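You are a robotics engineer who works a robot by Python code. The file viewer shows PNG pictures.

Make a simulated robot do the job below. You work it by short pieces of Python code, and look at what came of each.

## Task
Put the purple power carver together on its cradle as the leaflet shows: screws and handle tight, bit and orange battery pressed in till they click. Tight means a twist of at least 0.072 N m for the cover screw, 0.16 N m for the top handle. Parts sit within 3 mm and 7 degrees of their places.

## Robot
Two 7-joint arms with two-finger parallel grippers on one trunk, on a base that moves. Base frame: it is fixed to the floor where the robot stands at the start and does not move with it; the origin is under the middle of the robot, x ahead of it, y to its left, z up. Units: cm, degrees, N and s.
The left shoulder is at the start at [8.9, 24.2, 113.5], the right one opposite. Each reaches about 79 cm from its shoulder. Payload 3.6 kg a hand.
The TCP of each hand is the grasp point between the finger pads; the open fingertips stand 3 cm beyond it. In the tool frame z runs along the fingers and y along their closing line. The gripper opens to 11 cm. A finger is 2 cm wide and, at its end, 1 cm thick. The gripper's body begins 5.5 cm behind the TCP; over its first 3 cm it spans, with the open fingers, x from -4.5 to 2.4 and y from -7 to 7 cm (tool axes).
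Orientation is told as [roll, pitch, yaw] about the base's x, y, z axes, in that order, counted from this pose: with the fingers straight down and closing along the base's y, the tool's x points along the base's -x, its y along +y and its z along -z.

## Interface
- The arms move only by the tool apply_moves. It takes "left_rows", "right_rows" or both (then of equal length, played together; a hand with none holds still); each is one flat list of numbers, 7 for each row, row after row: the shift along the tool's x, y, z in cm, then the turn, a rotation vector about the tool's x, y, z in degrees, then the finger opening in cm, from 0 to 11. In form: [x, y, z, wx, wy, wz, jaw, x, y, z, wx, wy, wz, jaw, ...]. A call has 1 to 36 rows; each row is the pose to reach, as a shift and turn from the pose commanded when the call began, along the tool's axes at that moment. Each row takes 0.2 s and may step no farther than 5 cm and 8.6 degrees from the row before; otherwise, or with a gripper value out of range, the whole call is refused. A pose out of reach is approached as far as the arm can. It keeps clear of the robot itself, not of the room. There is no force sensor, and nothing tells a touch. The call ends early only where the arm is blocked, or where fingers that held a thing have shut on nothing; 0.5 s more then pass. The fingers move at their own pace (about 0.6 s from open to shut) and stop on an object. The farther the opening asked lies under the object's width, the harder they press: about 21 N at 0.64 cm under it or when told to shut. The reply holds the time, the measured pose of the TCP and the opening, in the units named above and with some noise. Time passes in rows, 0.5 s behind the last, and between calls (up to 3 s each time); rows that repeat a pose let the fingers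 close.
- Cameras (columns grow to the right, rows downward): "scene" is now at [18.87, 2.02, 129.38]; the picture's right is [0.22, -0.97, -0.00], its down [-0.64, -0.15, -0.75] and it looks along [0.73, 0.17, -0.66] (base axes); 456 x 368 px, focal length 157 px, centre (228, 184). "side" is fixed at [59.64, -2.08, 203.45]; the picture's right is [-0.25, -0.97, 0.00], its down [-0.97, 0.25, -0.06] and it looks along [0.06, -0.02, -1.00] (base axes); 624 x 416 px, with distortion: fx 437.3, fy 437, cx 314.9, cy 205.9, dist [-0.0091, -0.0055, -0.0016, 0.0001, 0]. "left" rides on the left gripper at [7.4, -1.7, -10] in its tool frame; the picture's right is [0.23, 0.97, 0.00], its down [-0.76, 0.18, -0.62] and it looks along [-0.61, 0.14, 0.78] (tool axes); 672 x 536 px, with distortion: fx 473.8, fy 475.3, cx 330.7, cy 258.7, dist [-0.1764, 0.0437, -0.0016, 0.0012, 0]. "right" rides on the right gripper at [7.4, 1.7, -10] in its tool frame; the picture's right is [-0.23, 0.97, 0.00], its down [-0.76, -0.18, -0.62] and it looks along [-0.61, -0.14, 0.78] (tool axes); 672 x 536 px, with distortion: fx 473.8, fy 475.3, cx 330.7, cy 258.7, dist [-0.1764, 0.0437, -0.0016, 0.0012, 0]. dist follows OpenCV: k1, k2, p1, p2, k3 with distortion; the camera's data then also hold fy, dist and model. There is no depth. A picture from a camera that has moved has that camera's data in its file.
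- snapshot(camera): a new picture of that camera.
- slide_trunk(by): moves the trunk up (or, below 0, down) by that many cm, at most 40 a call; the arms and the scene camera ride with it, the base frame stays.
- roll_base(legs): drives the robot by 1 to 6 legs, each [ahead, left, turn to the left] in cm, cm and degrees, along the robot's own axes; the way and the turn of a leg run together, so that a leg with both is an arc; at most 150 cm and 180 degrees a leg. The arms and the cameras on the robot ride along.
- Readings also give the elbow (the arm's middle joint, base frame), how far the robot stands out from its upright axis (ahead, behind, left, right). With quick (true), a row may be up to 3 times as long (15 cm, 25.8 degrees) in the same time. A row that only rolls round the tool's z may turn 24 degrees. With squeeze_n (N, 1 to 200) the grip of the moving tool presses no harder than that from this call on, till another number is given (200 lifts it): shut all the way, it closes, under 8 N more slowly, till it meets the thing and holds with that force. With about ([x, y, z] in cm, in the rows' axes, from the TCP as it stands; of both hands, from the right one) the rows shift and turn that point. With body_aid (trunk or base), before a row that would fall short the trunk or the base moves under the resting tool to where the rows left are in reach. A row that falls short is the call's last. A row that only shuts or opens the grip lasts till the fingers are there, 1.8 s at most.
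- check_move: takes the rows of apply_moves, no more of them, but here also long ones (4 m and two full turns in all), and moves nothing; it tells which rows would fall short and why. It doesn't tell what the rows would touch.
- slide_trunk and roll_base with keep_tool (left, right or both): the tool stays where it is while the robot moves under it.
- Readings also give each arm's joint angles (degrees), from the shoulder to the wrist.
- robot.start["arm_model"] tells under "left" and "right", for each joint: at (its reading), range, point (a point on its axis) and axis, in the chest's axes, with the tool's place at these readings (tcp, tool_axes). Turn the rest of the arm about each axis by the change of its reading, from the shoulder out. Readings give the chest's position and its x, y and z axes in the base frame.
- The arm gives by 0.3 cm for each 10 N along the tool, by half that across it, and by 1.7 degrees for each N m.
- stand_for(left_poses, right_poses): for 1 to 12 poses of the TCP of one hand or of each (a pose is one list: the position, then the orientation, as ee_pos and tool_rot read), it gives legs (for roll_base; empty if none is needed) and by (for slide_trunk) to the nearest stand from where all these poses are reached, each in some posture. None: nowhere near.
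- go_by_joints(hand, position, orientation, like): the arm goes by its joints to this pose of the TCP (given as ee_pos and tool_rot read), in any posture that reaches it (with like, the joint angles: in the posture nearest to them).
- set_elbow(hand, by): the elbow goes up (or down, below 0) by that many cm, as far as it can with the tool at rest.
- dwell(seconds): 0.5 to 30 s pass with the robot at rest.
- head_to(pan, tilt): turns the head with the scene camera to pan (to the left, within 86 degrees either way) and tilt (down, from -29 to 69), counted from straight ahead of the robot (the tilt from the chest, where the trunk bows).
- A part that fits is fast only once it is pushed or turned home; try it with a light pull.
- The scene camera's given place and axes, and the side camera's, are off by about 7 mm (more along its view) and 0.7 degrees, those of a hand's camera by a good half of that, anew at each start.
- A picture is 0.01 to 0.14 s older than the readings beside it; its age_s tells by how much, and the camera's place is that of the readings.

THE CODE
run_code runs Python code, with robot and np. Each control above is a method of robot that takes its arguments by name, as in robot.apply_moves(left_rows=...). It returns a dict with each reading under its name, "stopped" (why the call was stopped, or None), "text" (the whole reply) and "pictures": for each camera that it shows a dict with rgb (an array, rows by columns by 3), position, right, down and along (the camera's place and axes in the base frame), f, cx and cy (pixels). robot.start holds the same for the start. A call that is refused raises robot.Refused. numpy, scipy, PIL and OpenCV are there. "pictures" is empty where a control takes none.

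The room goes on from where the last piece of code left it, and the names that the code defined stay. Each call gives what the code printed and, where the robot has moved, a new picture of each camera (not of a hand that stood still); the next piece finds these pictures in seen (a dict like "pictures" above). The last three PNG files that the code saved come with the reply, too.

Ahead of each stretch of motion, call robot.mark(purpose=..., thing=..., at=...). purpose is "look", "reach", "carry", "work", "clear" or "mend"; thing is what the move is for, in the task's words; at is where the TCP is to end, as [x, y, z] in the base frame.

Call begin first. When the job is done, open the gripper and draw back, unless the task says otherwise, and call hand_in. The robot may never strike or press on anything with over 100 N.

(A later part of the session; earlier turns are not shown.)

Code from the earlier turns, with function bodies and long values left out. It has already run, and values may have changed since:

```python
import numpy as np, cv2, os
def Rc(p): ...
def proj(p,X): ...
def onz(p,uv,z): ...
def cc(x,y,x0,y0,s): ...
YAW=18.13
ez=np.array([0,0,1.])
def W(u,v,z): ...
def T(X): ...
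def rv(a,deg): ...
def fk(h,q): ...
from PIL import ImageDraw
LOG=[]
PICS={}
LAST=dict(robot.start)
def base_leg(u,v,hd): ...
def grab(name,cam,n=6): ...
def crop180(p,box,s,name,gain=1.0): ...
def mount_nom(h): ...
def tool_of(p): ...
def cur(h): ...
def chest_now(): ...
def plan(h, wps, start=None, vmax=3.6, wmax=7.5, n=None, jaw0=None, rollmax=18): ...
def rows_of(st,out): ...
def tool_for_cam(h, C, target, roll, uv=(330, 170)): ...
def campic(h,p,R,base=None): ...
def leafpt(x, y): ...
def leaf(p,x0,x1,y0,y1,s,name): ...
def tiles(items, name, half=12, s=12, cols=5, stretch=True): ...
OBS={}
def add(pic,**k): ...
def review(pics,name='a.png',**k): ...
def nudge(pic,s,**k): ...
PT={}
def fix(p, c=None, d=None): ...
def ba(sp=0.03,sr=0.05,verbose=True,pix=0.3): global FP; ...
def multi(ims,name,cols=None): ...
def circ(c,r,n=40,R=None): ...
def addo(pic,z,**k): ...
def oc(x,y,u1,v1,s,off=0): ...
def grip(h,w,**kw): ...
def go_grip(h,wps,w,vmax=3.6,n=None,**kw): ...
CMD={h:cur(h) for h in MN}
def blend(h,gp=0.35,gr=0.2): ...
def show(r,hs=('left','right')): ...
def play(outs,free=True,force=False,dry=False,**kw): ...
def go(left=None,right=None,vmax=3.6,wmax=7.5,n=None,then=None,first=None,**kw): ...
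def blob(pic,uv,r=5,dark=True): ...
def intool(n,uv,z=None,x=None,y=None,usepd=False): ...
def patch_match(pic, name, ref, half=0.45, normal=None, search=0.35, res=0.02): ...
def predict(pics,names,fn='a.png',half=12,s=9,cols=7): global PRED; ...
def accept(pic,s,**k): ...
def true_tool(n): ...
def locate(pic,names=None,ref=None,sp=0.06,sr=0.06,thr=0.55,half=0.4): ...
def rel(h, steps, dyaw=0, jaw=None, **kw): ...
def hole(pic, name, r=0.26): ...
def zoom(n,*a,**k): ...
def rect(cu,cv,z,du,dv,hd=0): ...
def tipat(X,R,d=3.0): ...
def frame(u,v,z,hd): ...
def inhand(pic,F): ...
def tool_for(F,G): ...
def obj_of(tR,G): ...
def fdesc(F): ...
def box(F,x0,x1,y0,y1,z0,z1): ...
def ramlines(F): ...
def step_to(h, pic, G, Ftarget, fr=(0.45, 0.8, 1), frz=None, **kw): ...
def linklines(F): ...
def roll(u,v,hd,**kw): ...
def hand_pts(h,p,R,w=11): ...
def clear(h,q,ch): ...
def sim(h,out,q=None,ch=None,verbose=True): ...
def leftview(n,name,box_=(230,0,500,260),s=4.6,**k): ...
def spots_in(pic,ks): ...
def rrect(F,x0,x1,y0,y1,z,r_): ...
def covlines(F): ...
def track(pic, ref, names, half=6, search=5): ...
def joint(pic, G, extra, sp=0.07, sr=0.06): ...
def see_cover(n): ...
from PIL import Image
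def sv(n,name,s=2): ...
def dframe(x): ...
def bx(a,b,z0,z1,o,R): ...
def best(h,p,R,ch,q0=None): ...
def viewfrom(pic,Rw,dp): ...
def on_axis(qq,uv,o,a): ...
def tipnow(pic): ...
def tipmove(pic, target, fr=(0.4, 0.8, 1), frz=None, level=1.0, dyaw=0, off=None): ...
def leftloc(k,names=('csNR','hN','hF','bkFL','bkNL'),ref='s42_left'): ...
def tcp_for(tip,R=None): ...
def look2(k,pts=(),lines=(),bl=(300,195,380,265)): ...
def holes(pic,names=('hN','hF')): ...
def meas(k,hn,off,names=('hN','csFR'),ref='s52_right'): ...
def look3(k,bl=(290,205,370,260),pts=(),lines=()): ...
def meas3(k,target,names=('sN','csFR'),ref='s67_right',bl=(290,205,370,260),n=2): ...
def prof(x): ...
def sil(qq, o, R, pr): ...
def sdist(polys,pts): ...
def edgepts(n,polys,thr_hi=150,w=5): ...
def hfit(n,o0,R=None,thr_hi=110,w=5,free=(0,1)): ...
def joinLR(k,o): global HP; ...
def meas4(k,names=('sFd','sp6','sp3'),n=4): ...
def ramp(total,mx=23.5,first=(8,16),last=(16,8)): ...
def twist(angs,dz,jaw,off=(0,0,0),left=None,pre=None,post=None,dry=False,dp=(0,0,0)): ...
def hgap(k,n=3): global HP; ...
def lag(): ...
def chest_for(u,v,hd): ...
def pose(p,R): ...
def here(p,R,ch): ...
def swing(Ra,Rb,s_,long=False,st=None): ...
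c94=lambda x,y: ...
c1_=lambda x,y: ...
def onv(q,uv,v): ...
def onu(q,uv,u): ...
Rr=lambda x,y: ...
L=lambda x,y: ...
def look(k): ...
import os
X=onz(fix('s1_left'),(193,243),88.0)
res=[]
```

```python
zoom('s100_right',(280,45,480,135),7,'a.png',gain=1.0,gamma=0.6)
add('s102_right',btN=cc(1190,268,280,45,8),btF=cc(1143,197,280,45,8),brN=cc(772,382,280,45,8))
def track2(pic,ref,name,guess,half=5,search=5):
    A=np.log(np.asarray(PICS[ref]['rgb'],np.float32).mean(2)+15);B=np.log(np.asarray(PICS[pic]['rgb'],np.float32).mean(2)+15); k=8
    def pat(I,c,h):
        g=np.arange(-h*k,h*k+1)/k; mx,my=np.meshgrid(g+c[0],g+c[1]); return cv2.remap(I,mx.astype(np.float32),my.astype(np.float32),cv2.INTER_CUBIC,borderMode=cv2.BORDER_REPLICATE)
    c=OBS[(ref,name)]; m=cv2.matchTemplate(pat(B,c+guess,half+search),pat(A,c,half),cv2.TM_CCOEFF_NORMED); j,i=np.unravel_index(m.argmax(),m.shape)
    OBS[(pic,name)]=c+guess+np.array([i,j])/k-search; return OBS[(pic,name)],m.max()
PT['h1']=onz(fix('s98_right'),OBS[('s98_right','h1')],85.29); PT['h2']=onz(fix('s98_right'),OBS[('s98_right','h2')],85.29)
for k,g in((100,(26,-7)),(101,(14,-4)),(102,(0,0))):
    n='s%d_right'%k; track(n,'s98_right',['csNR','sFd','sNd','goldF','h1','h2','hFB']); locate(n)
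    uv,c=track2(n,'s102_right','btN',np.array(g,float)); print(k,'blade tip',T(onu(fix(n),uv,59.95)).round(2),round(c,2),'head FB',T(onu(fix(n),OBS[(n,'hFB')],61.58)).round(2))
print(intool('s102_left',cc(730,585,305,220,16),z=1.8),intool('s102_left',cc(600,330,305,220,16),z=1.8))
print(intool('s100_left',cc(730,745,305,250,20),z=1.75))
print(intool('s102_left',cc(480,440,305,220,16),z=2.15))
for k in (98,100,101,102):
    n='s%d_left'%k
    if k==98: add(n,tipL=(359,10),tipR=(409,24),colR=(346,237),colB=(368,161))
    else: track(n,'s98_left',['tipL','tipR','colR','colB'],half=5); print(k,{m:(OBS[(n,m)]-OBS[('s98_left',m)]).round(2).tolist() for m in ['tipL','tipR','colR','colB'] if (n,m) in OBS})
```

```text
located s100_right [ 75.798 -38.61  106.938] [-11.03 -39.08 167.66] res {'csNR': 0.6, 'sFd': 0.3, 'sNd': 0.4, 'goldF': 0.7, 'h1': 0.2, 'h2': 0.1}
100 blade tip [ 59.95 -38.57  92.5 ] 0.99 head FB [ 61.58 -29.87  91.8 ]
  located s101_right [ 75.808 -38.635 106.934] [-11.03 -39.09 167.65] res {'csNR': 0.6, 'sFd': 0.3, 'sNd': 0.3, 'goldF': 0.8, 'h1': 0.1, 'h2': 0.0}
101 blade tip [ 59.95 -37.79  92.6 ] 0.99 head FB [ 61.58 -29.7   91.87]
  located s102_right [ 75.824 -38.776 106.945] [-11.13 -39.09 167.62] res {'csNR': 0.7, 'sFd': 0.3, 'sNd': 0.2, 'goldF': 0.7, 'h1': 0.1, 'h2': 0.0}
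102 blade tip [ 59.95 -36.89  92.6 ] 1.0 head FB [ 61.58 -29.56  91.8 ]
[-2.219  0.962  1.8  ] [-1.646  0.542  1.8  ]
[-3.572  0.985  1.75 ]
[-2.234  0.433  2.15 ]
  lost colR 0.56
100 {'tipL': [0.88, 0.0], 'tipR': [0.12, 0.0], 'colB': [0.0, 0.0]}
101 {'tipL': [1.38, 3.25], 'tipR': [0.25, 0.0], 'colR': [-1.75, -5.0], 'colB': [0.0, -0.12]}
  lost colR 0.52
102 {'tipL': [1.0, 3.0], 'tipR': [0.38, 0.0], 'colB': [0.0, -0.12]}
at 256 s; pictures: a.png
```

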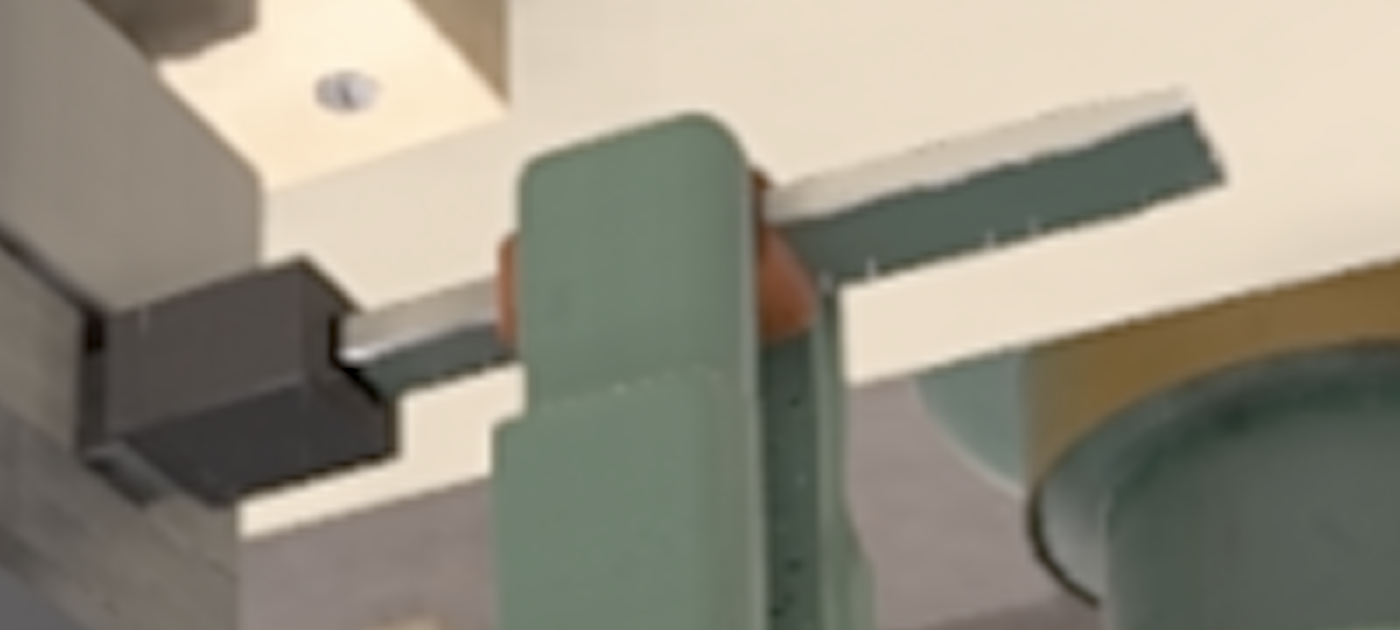

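```python
def meas(k,g):
    n='s%d_right'%k; track(n,'s98_right',['csNR','sFd','sNd','goldF','h1','h2','hFB'],search=7); locate(n)
    uv,c=track2(n,'s102_right','btN',np.array(g,float),search=9); print(k,'blade tip',T(onu(fix(n),uv,59.95)).round(2),round(c,2),'head FB',T(onu(fix(n),OBS[(n,'hFB')],61.58)).round(2) if (n,'hFB') in OBS else None)
    n='s%d_left'%k; track(n,'s98_left',['tipR','colB'],half=5,search=12); print({m:(OBS[(n,m)]-OBS[('s98_left',m)]).round(2).tolist() for m in ['tipR','colB'] if (n,m) in OBS})
rel('left',[(0,0.2,-0.05),(0,0.4,-0.08),(0,0.6,-0.1)])
look(103); meas(103,(-4,1))
```

```text
t 257.4 stopped: None chest [ 30.2 -32.6 125.8]
  left w 1.29 q [  79.    9.  -96.  106. -141.  104.  -33.] elb [ 58.  -2. 116.]
   {"left joints allow a turn about the tool's z of": [160.0, -220.0]}
  meas left [ 60.44 -31.3   94.85] [-0.04  0.46 89.2 ] meas-cmd [-0.04 -0.55  0.13] [-0.46 -0.04 -0.5 ]
  located s103_right [ 75.798 -38.813 106.934] [-11.14 -39.08 167.64] res {'csNR': 0.7, 'sFd': 0.5, 'sNd': 0.1, 'goldF': 0.5, 'h1': 0.2, 'h2': 0.0}
103 blade tip [ 59.95 -36.45  92.62] 0.99 head FB [ 61.58 -29.55  91.79]
{'tipR': [0.38, 0.0], 'colB': [0.0, 0.12]}
at 257 s; pictures: scene, left, side, a.png, b.png
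```

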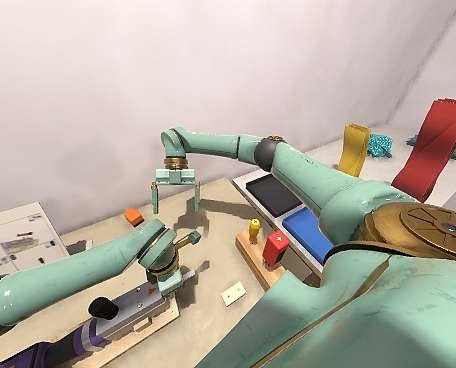

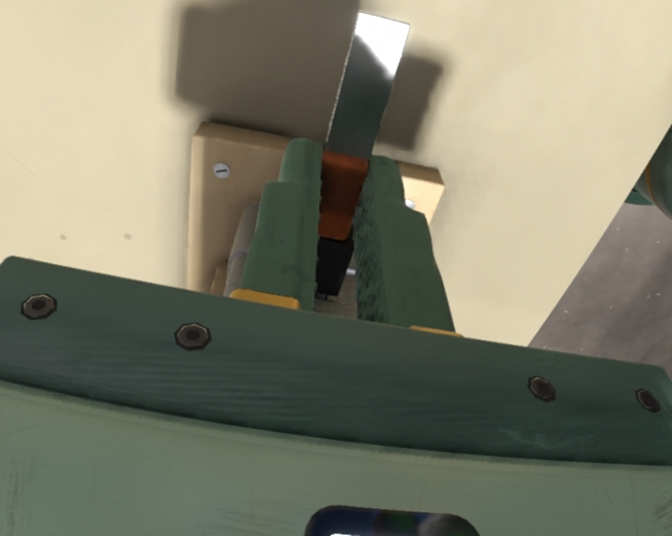

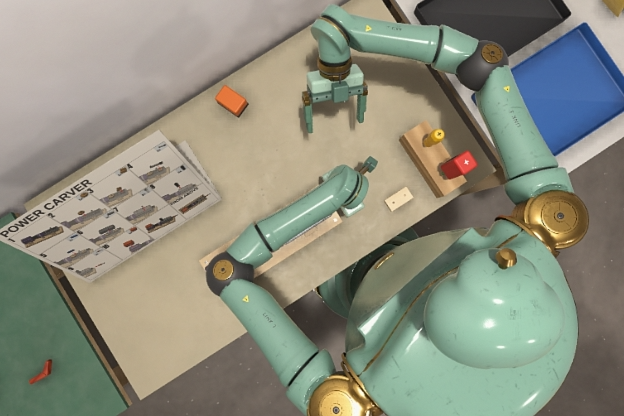

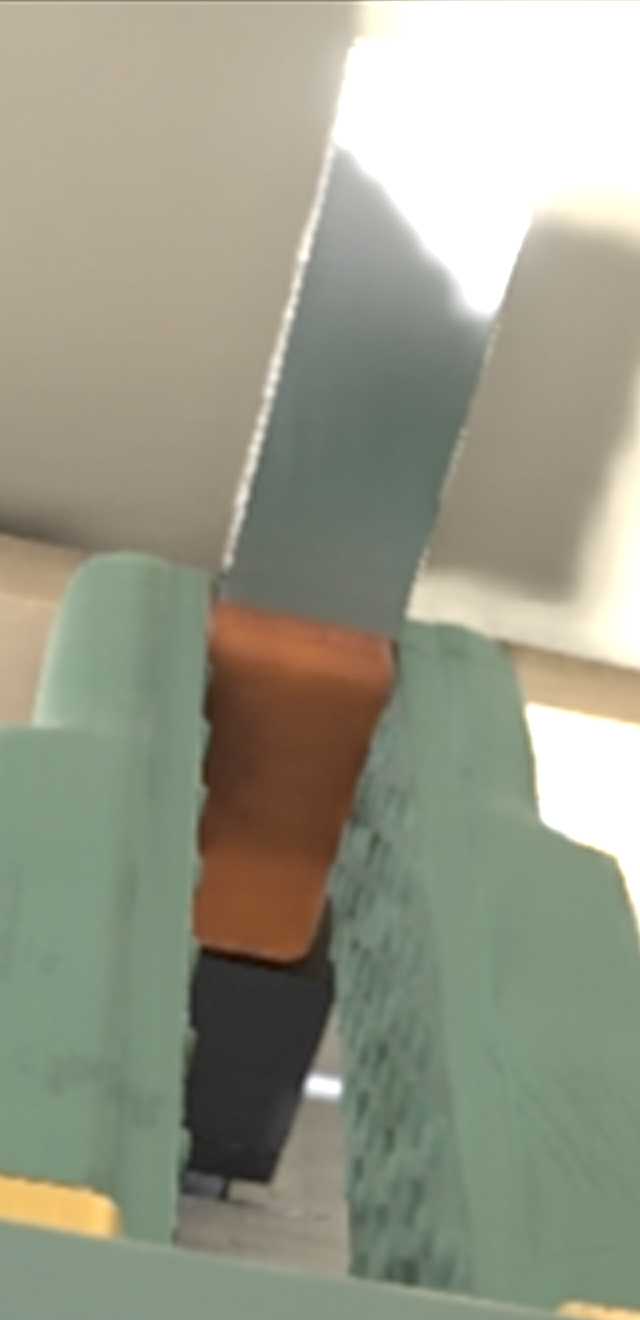

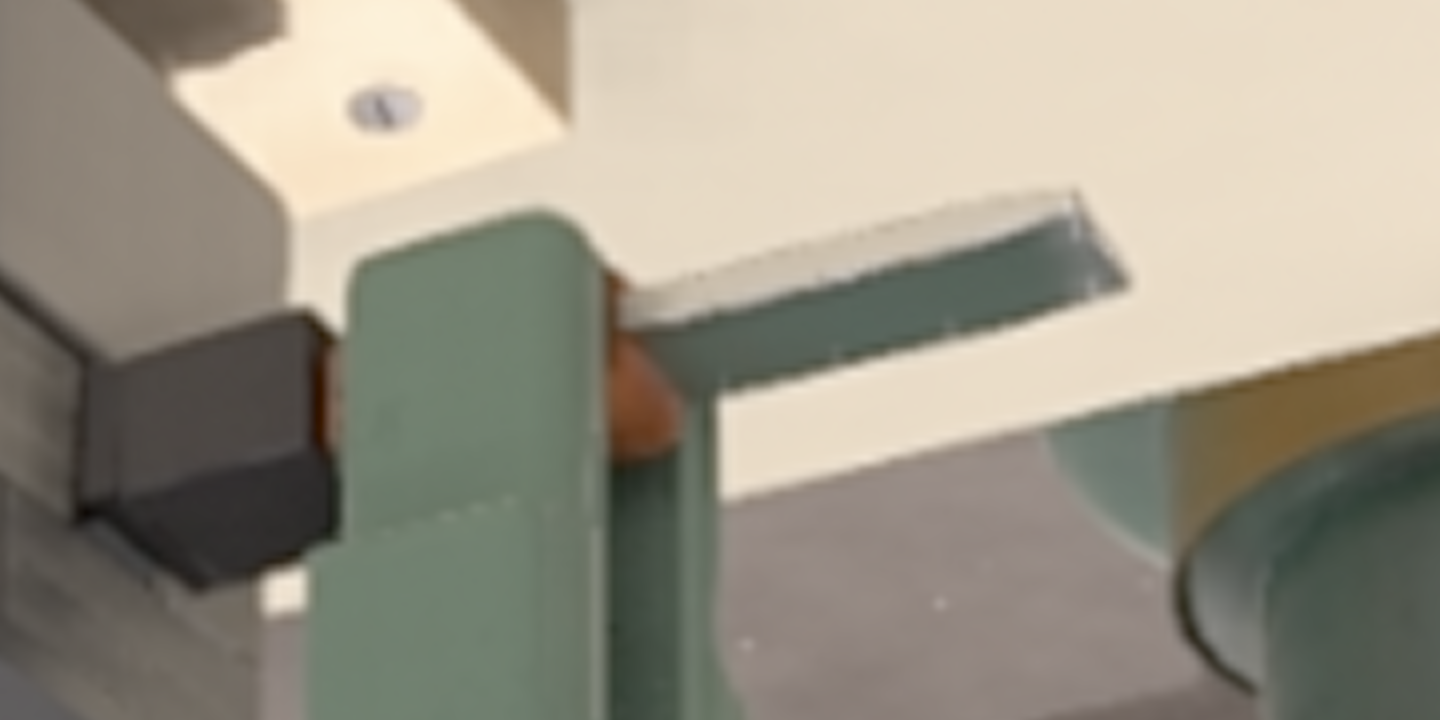

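```python
rel('left',[(0,0.15,0),(0,0.3,0)])
look(104); meas(104,(-8,2))
a=zoom('s103_left',(305,220,365,280),12,None,gain=3,gamma=0.7); b=zoom('s104_left',(305,220,365,280),12,None,gain=3,gamma=0.7)
im=Image.new('RGB',(a.width*2,a.height)); im.paste(a,(0,0)); im.paste(b,(a.width,0)); im.save('a.png')
```

```text
t 258.0 stopped: None chest [ 30.2 -32.7 125.8]
  left w 1.3 q [  79.    9.  -96.  107. -141.  104.  -33.] elb [ 58.  -2. 116.]
   {"left joints allow a turn about the tool's z of": [160.0, -220.0]}
  meas left [ 60.51 -31.15  94.96] [-0.23  0.78 89.05] meas-cmd [ 0.03 -0.7   0.24] [-0.78 -0.22 -0.65]
  lost sNd 0.68
  located s104_right [ 75.768 -38.872 106.944] [-11.17 -39.04 167.65] res {'csNR': 0.8, 'sFd': 0.3, 'goldF': 0.6, 'h1': 0.1, 'h2': 0.1}
104 blade tip [ 59.95 -36.41  92.62] 0.98 head FB [ 61.58 -29.47  91.76]
  lost colB 0.63
{'tipR': [1.62, -2.62]}
at 258 s; pictures: scene, side, b.png, a.png
```

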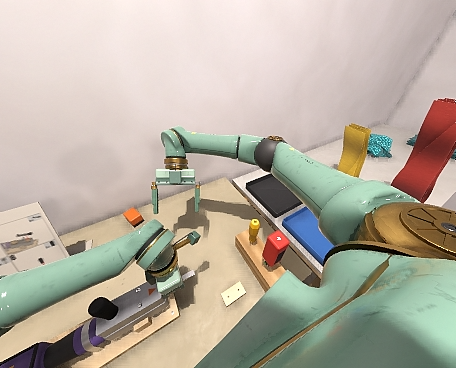

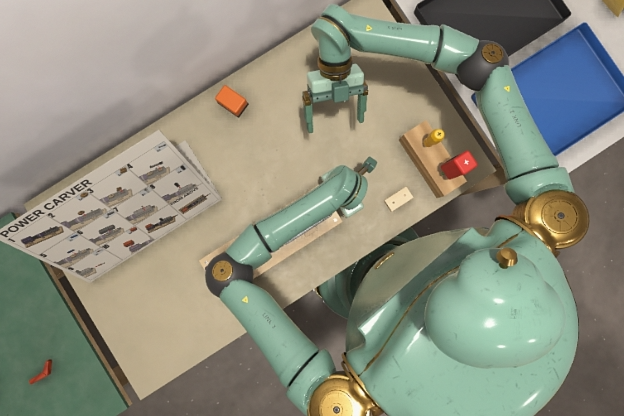

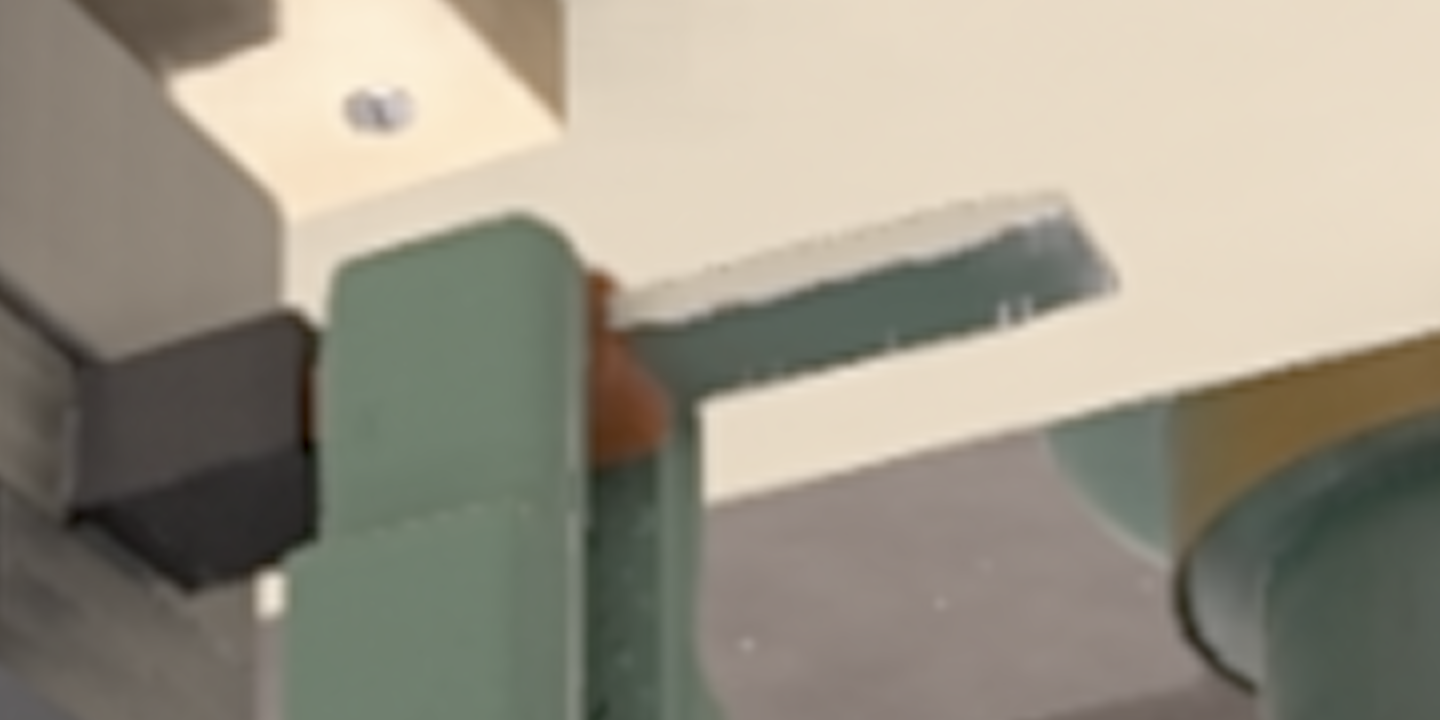

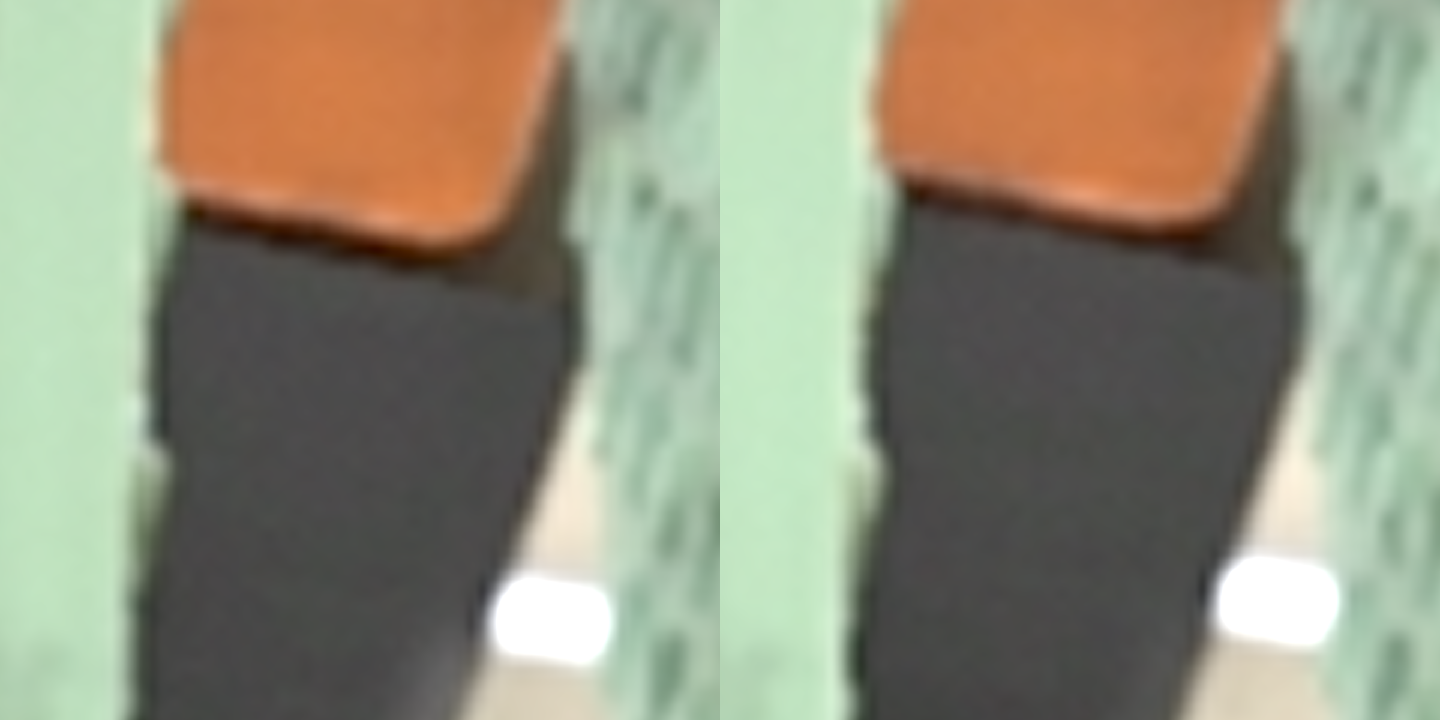

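```python
robot.mark(purpose='work',thing='bit',at=list(map(float,CMD['left'][0]+W(0.05,-1.4,0.1))))
rel('left',[(0,-0.35,0.03),(0.02,-0.75,0.07),(0.04,-1.05,0.1),(0.05,-1.25,0.1),(0.05,-1.4,0.1)])
look(105); meas(105,(0,0))
def pair(n1,n2,box,s,f,**k):
    a=zoom(n1,box,s,None,**k); b=zoom(n2,box,s,None,**k); im=Image.new('RGB',(a.width*2,a.height)); im.paste(a,(0,0)); im.paste(b,(a.width,0)); im.save(f)
pair('s104_left','s105_left',(305,220,365,280),12,'a.png',gain=3,gamma=0.7)
```

```text
t 259.2 stopped: None chest [ 30.2 -32.3 125.8]
  left w 1.29 q [  79.    7.  -96.  105. -140.  105.  -32.] elb [ 59.  -3. 117.]
   {"left joints allow a turn about the tool's z of": [160.0, -220.0]}
  meas left [ 60.59 -31.63  94.93] [-0.06 -0.26 89.59] meas-cmd [0.06 0.22 0.11] [ 0.26 -0.06 -0.11]
  located s105_right [ 75.792 -38.531 106.996] [-10.95 -38.95 167.58] res {'csNR': 0.6, 'sFd': 0.1, 'sNd': 0.1, 'goldF': 1.2, 'h1': 0.2, 'h2': 0.2}
105 blade tip [ 59.95 -36.81  92.41] 1.0 head FB [ 61.58 -29.87  91.76]
  lost colB 0.56
{'tipR': [1.5, -3.25]}
at 259 s; pictures: scene, right, left, side, b.png, a.png
```

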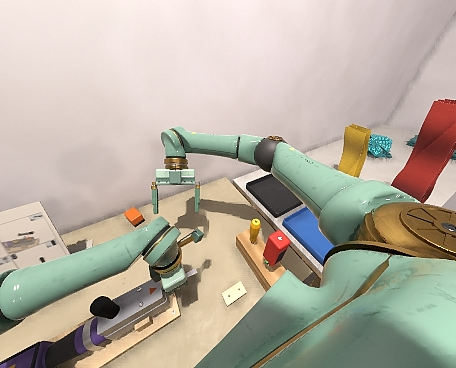

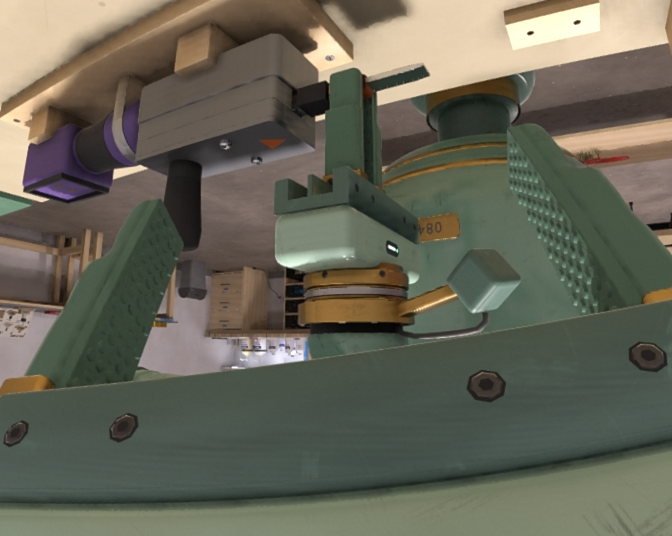

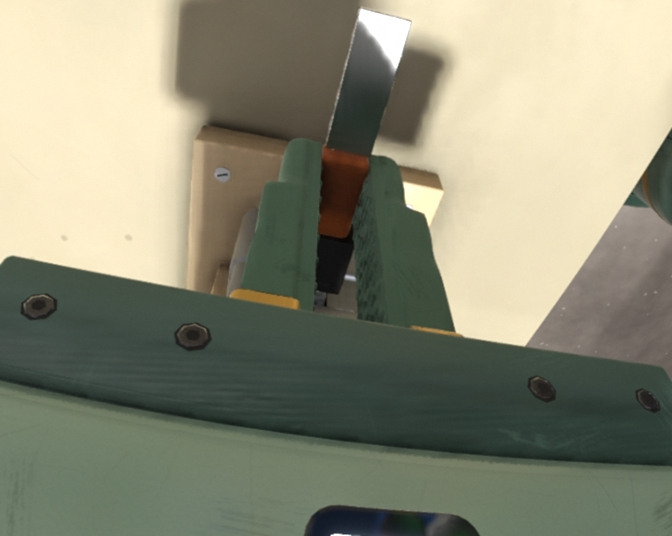

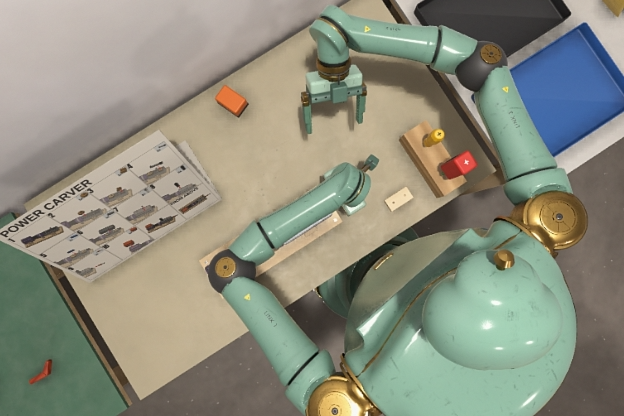

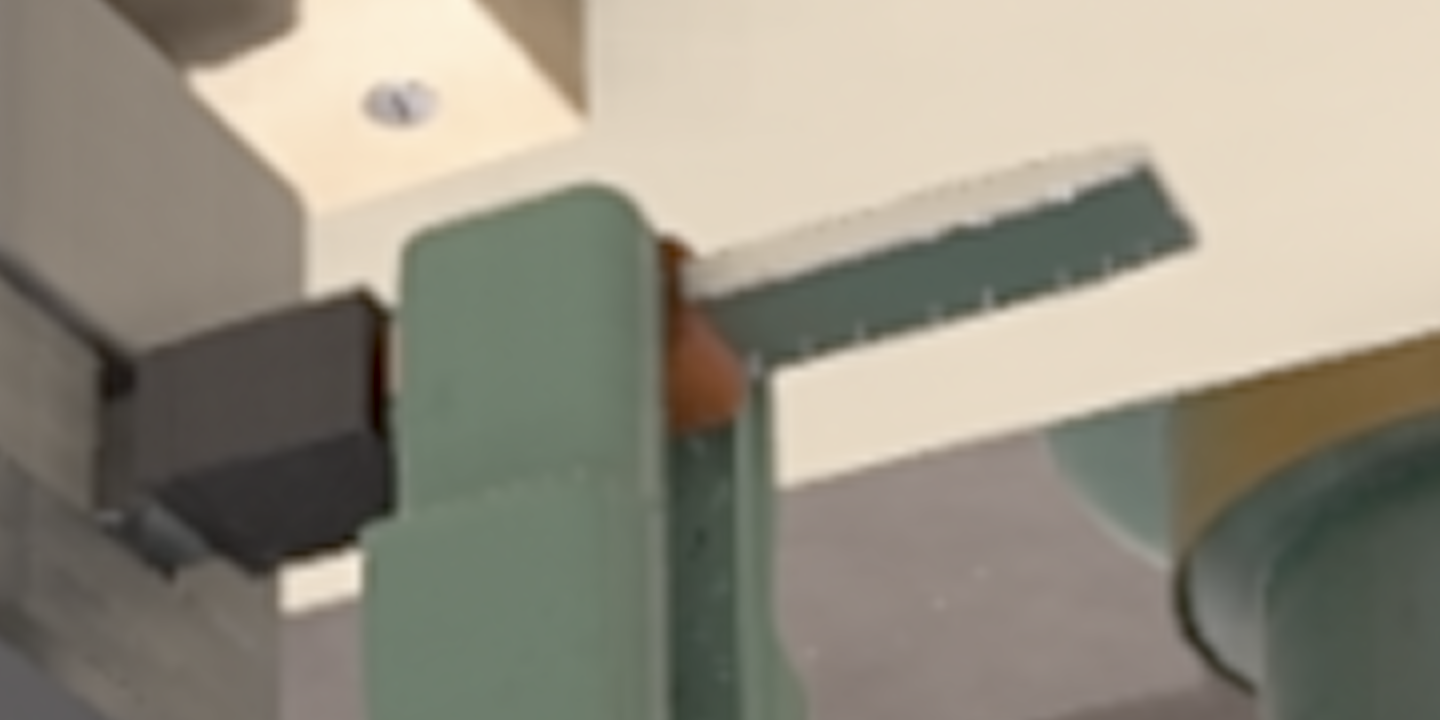

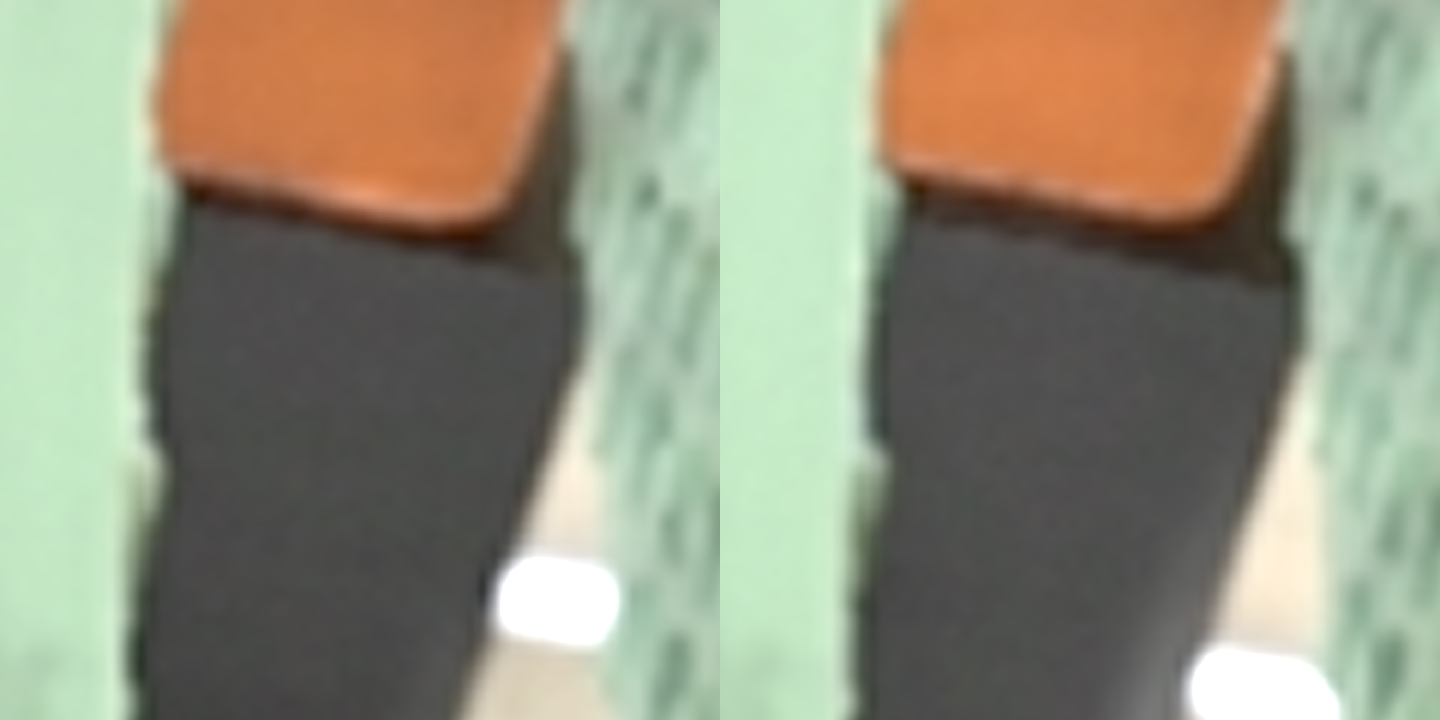

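```python
def views(X,maxy=330):
    res=[]
    for k,p_ in PICS.items():
        if p_['cam'] in('left','right'):
            q=fix(k); c=Rc(q)@(X-q['position'])
            if c[2]>3 and abs(c[0]/c[2])<0.8 and abs(c[1]/c[2])<0.65:
                uv=proj(q,X)
                if 5<uv[0]<667 and 5<uv[1]<maxy: res.append((round(float(np.linalg.norm(c)),1),k,uv.round().tolist()))
    return sorted(res,key=lambda a:a[0])
print(views(W(98.3,-21,86))[:25]); print(views(W(60.77,2.82,93.7))[:20])
def sheet(names,X,r,f,size=480,gain=1.2,gamma=0.8,lines=(),cols=3):
    ims=[]
    for k in names:
        q=fix(k); uv=proj(q,X); h=int(np.ceil(r*474/np.linalg.norm(X-q['position']))); x0,y0=int(uv[0])-h,int(uv[1])-h
        im=zoom(k,(x0,y0,x0+2*h,y0+2*h),size/(2*h),None,gain=gain,gamma=gamma,lines=lines); ImageDraw.Draw(im).text((3,3),k,fill=(0,0,255)); ims.append(im); print(k,x0,y0,size/(2*h),T(q['position']).round(1))
    S=Image.new('RGB',(size*cols,size*((len(ims)+cols-1)//cols)))
    for i,im in enumerate(ims): S.paste(im,(i%cols*size,i//cols*size))
    S.save(f)
sheet(['s2_right','s19_right','s21_right','s80_right','s81_right','s82_right'],W(98.3,-21,86),6.5,'a.png')
```

```text
[(17.0, 's20_right', [574.0, 252.0]), (19.1, 's21_right', [557.0, 205.0]), (23.0, 's19_right', [523.0, 190.0]), (28.8, 's80_right', [637.0, 212.0]), (29.6, 's2_right', [426.0, 273.0]), (53.5, 's1_right', [331.0, 326.0]), (74.5, 's1_left', [21.0, 250.0])]
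[(29.0, 's92_right', [19.0, 291.0]), (29.5, 's31_left', [231.0, 304.0]), (29.5, 's88_right', [617.0, 311.0]), (29.6, 's86_right', [617.0, 309.0]), (29.8, 's85_right', [613.0, 305.0]), (30.1, 's84_right', [610.0, 296.0]), (30.6, 's83_right', [603.0, 294.0]), (40.4, 's94_right', [127.0, 141.0]), (45.8, 's1_left', [316.0, 177.0]), (52.4, 's0_left', [331.0, 271.0]), (56.2, 's99_right', [64.0, 190.0]), (56.2, 's100_right', [65.0, 189.0]), (56.2, 's105_right', [65.0, 190.0]), (56.3, 's97_right', [65.0, 191.0]), (56.3, 's98_right', [64.0, 190.0]), (56.3, 's101_right', [65.0, 189.0]), (56.4, 's102_right', [65.0, 189.0]), (56.4, 's103_right', [64.0, 189.0]), (56.5, 's104_right', [64.0, 189.0])]
s2_right 320 168 2.2857142857142856 [ 81.3 -10.9 108. ]
s19_right 387 54 1.7777777777777777 [ 85.8 -32.7 101.3]
s21_right 395 42 1.4814814814814814 [ 88.2 -32.   97.9]
s80_right 528 103 2.2222222222222223 [ 77.7 -18.9 106. ]
s81_right 582 167 1.9672131147540983 [ 77.3 -19.1  99.9]
s82_right 578 164 1.951219512195122 [ 77.3 -19.   99.9]
at 259 s; pictures: a.png
```

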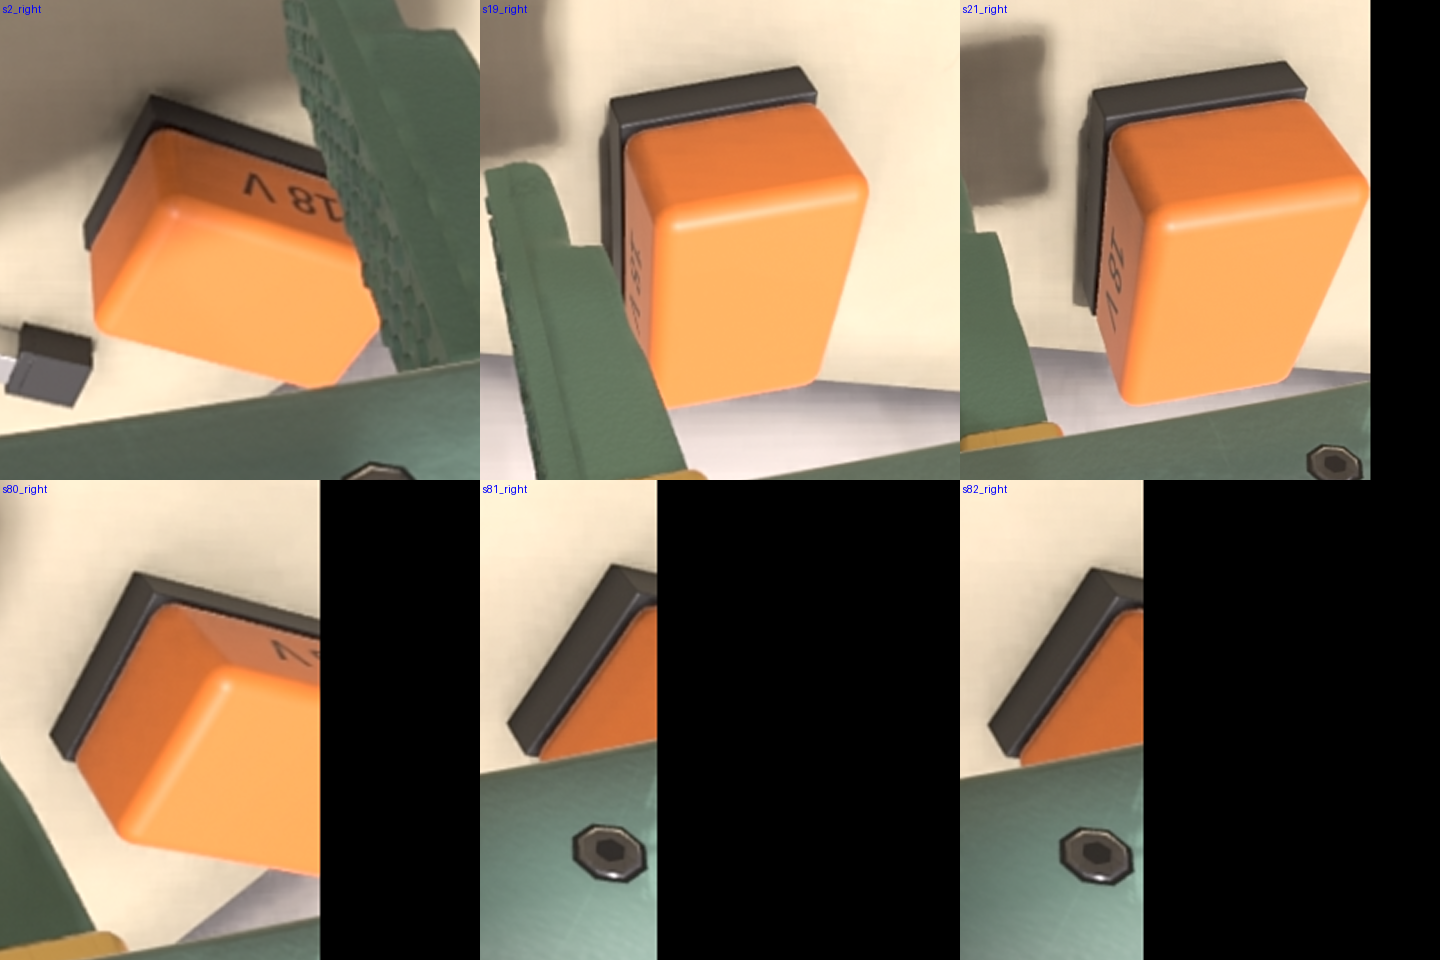

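```python
for nm,k,uv in [('NR','s19_right',cc(610-480,100,387,54,1.77778)),('NL','s19_right',cc(798.5-480,66,387,54,1.77778)),('NR','s21_right',cc(1092-960,90,395,42,1.48148)),('NL','s21_right',cc(1285.5-960,61,395,42,1.48148)),('FR','s21_right',cc(1090-960,304,395,42,1.48148)),('NL','s2_right',cc(152,94.5,320,168,2.285714)),('NR','s2_right',cc(84,228,320,168,2.285714)),('NL','s80_right',cc(133,91.5,528,103,2.22222)),('NR','s80_right',cc(50,256,528,103,2.22222))]:
    print(nm,k,T(onz(fix(k),uv,84.03)).round(2))
def batlines(o,hd,a=3.6,b=2.5,h=1.0,a2=3.5,b2=2.4,H=4.3):
    R=rv(ez,YAW+hd); return [(l,0) for l in bx(a,b,0,h,o,R)]+[(l,1) for l in bx(a2,b2,h,H,o,R)]
sheet(['s2_right','s19_right','s21_right','s80_right','s20_right','s1_right'],W(98.3,-21,86),6.5,'a.png',lines=batlines(W(98.4,-21.05,84.03),24))
sheet(['s31_left','s88_right','s83_right','s94_right','s1_left','s105_right'],W(60.77,2.82,93.7),5.5,'b.png',gain=1.3)
```

```text
NR s19_right [ 95.91 -24.59  84.03]
NL s19_right [ 94.11 -20.23  84.03]
NR s21_right [ 95.84 -24.64  84.03]
NL s21_right [ 94.06 -20.24  84.03]
FR s21_right [103.14 -21.43  84.03]
NL s2_right [ 94.15 -20.19  84.03]
NR s2_right [ 96.   -24.67  84.03]
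NL s80_right [ 94.21 -20.21  84.03]
NR s80_right [ 96.06 -24.59  84.03]
s2_right 320 168 2.2857142857142856 [ 81.3 -10.9 108. ]
s19_right 387 54 1.7777777777777777 [ 85.8 -32.7 101.3]
s21_right 395 42 1.4814814814814814 [ 88.2 -32.   97.9]
s80_right 528 103 2.2222222222222223 [ 77.7 -18.9 106. ]
s20_right 391 70 1.3186813186813187 [ 89.  -31.7  95.3]
s1_right 273 267 4.137931034482759 [ 60.  -29.1 122.5]
s31_left 141 214 2.696629213483146 [ 50.6 -15.6 114.3]
s88_right 527 222 2.696629213483146 [ 54.2 -20.2 111. ]
s83_right 516 207 2.7906976744186047 [ 54.  -20.2 112.7]
s94_right 61 76 3.6923076923076925 [ 77.8 -30.3 109.4]
s1_left 259 120 4.2105263157894735 [ 42.3  -9.4 133.8]
s105_right 18 142 5.1063829787234045 [ 86.5 -44.5 109.6]
at 259 s; pictures: a.png, b.png
```

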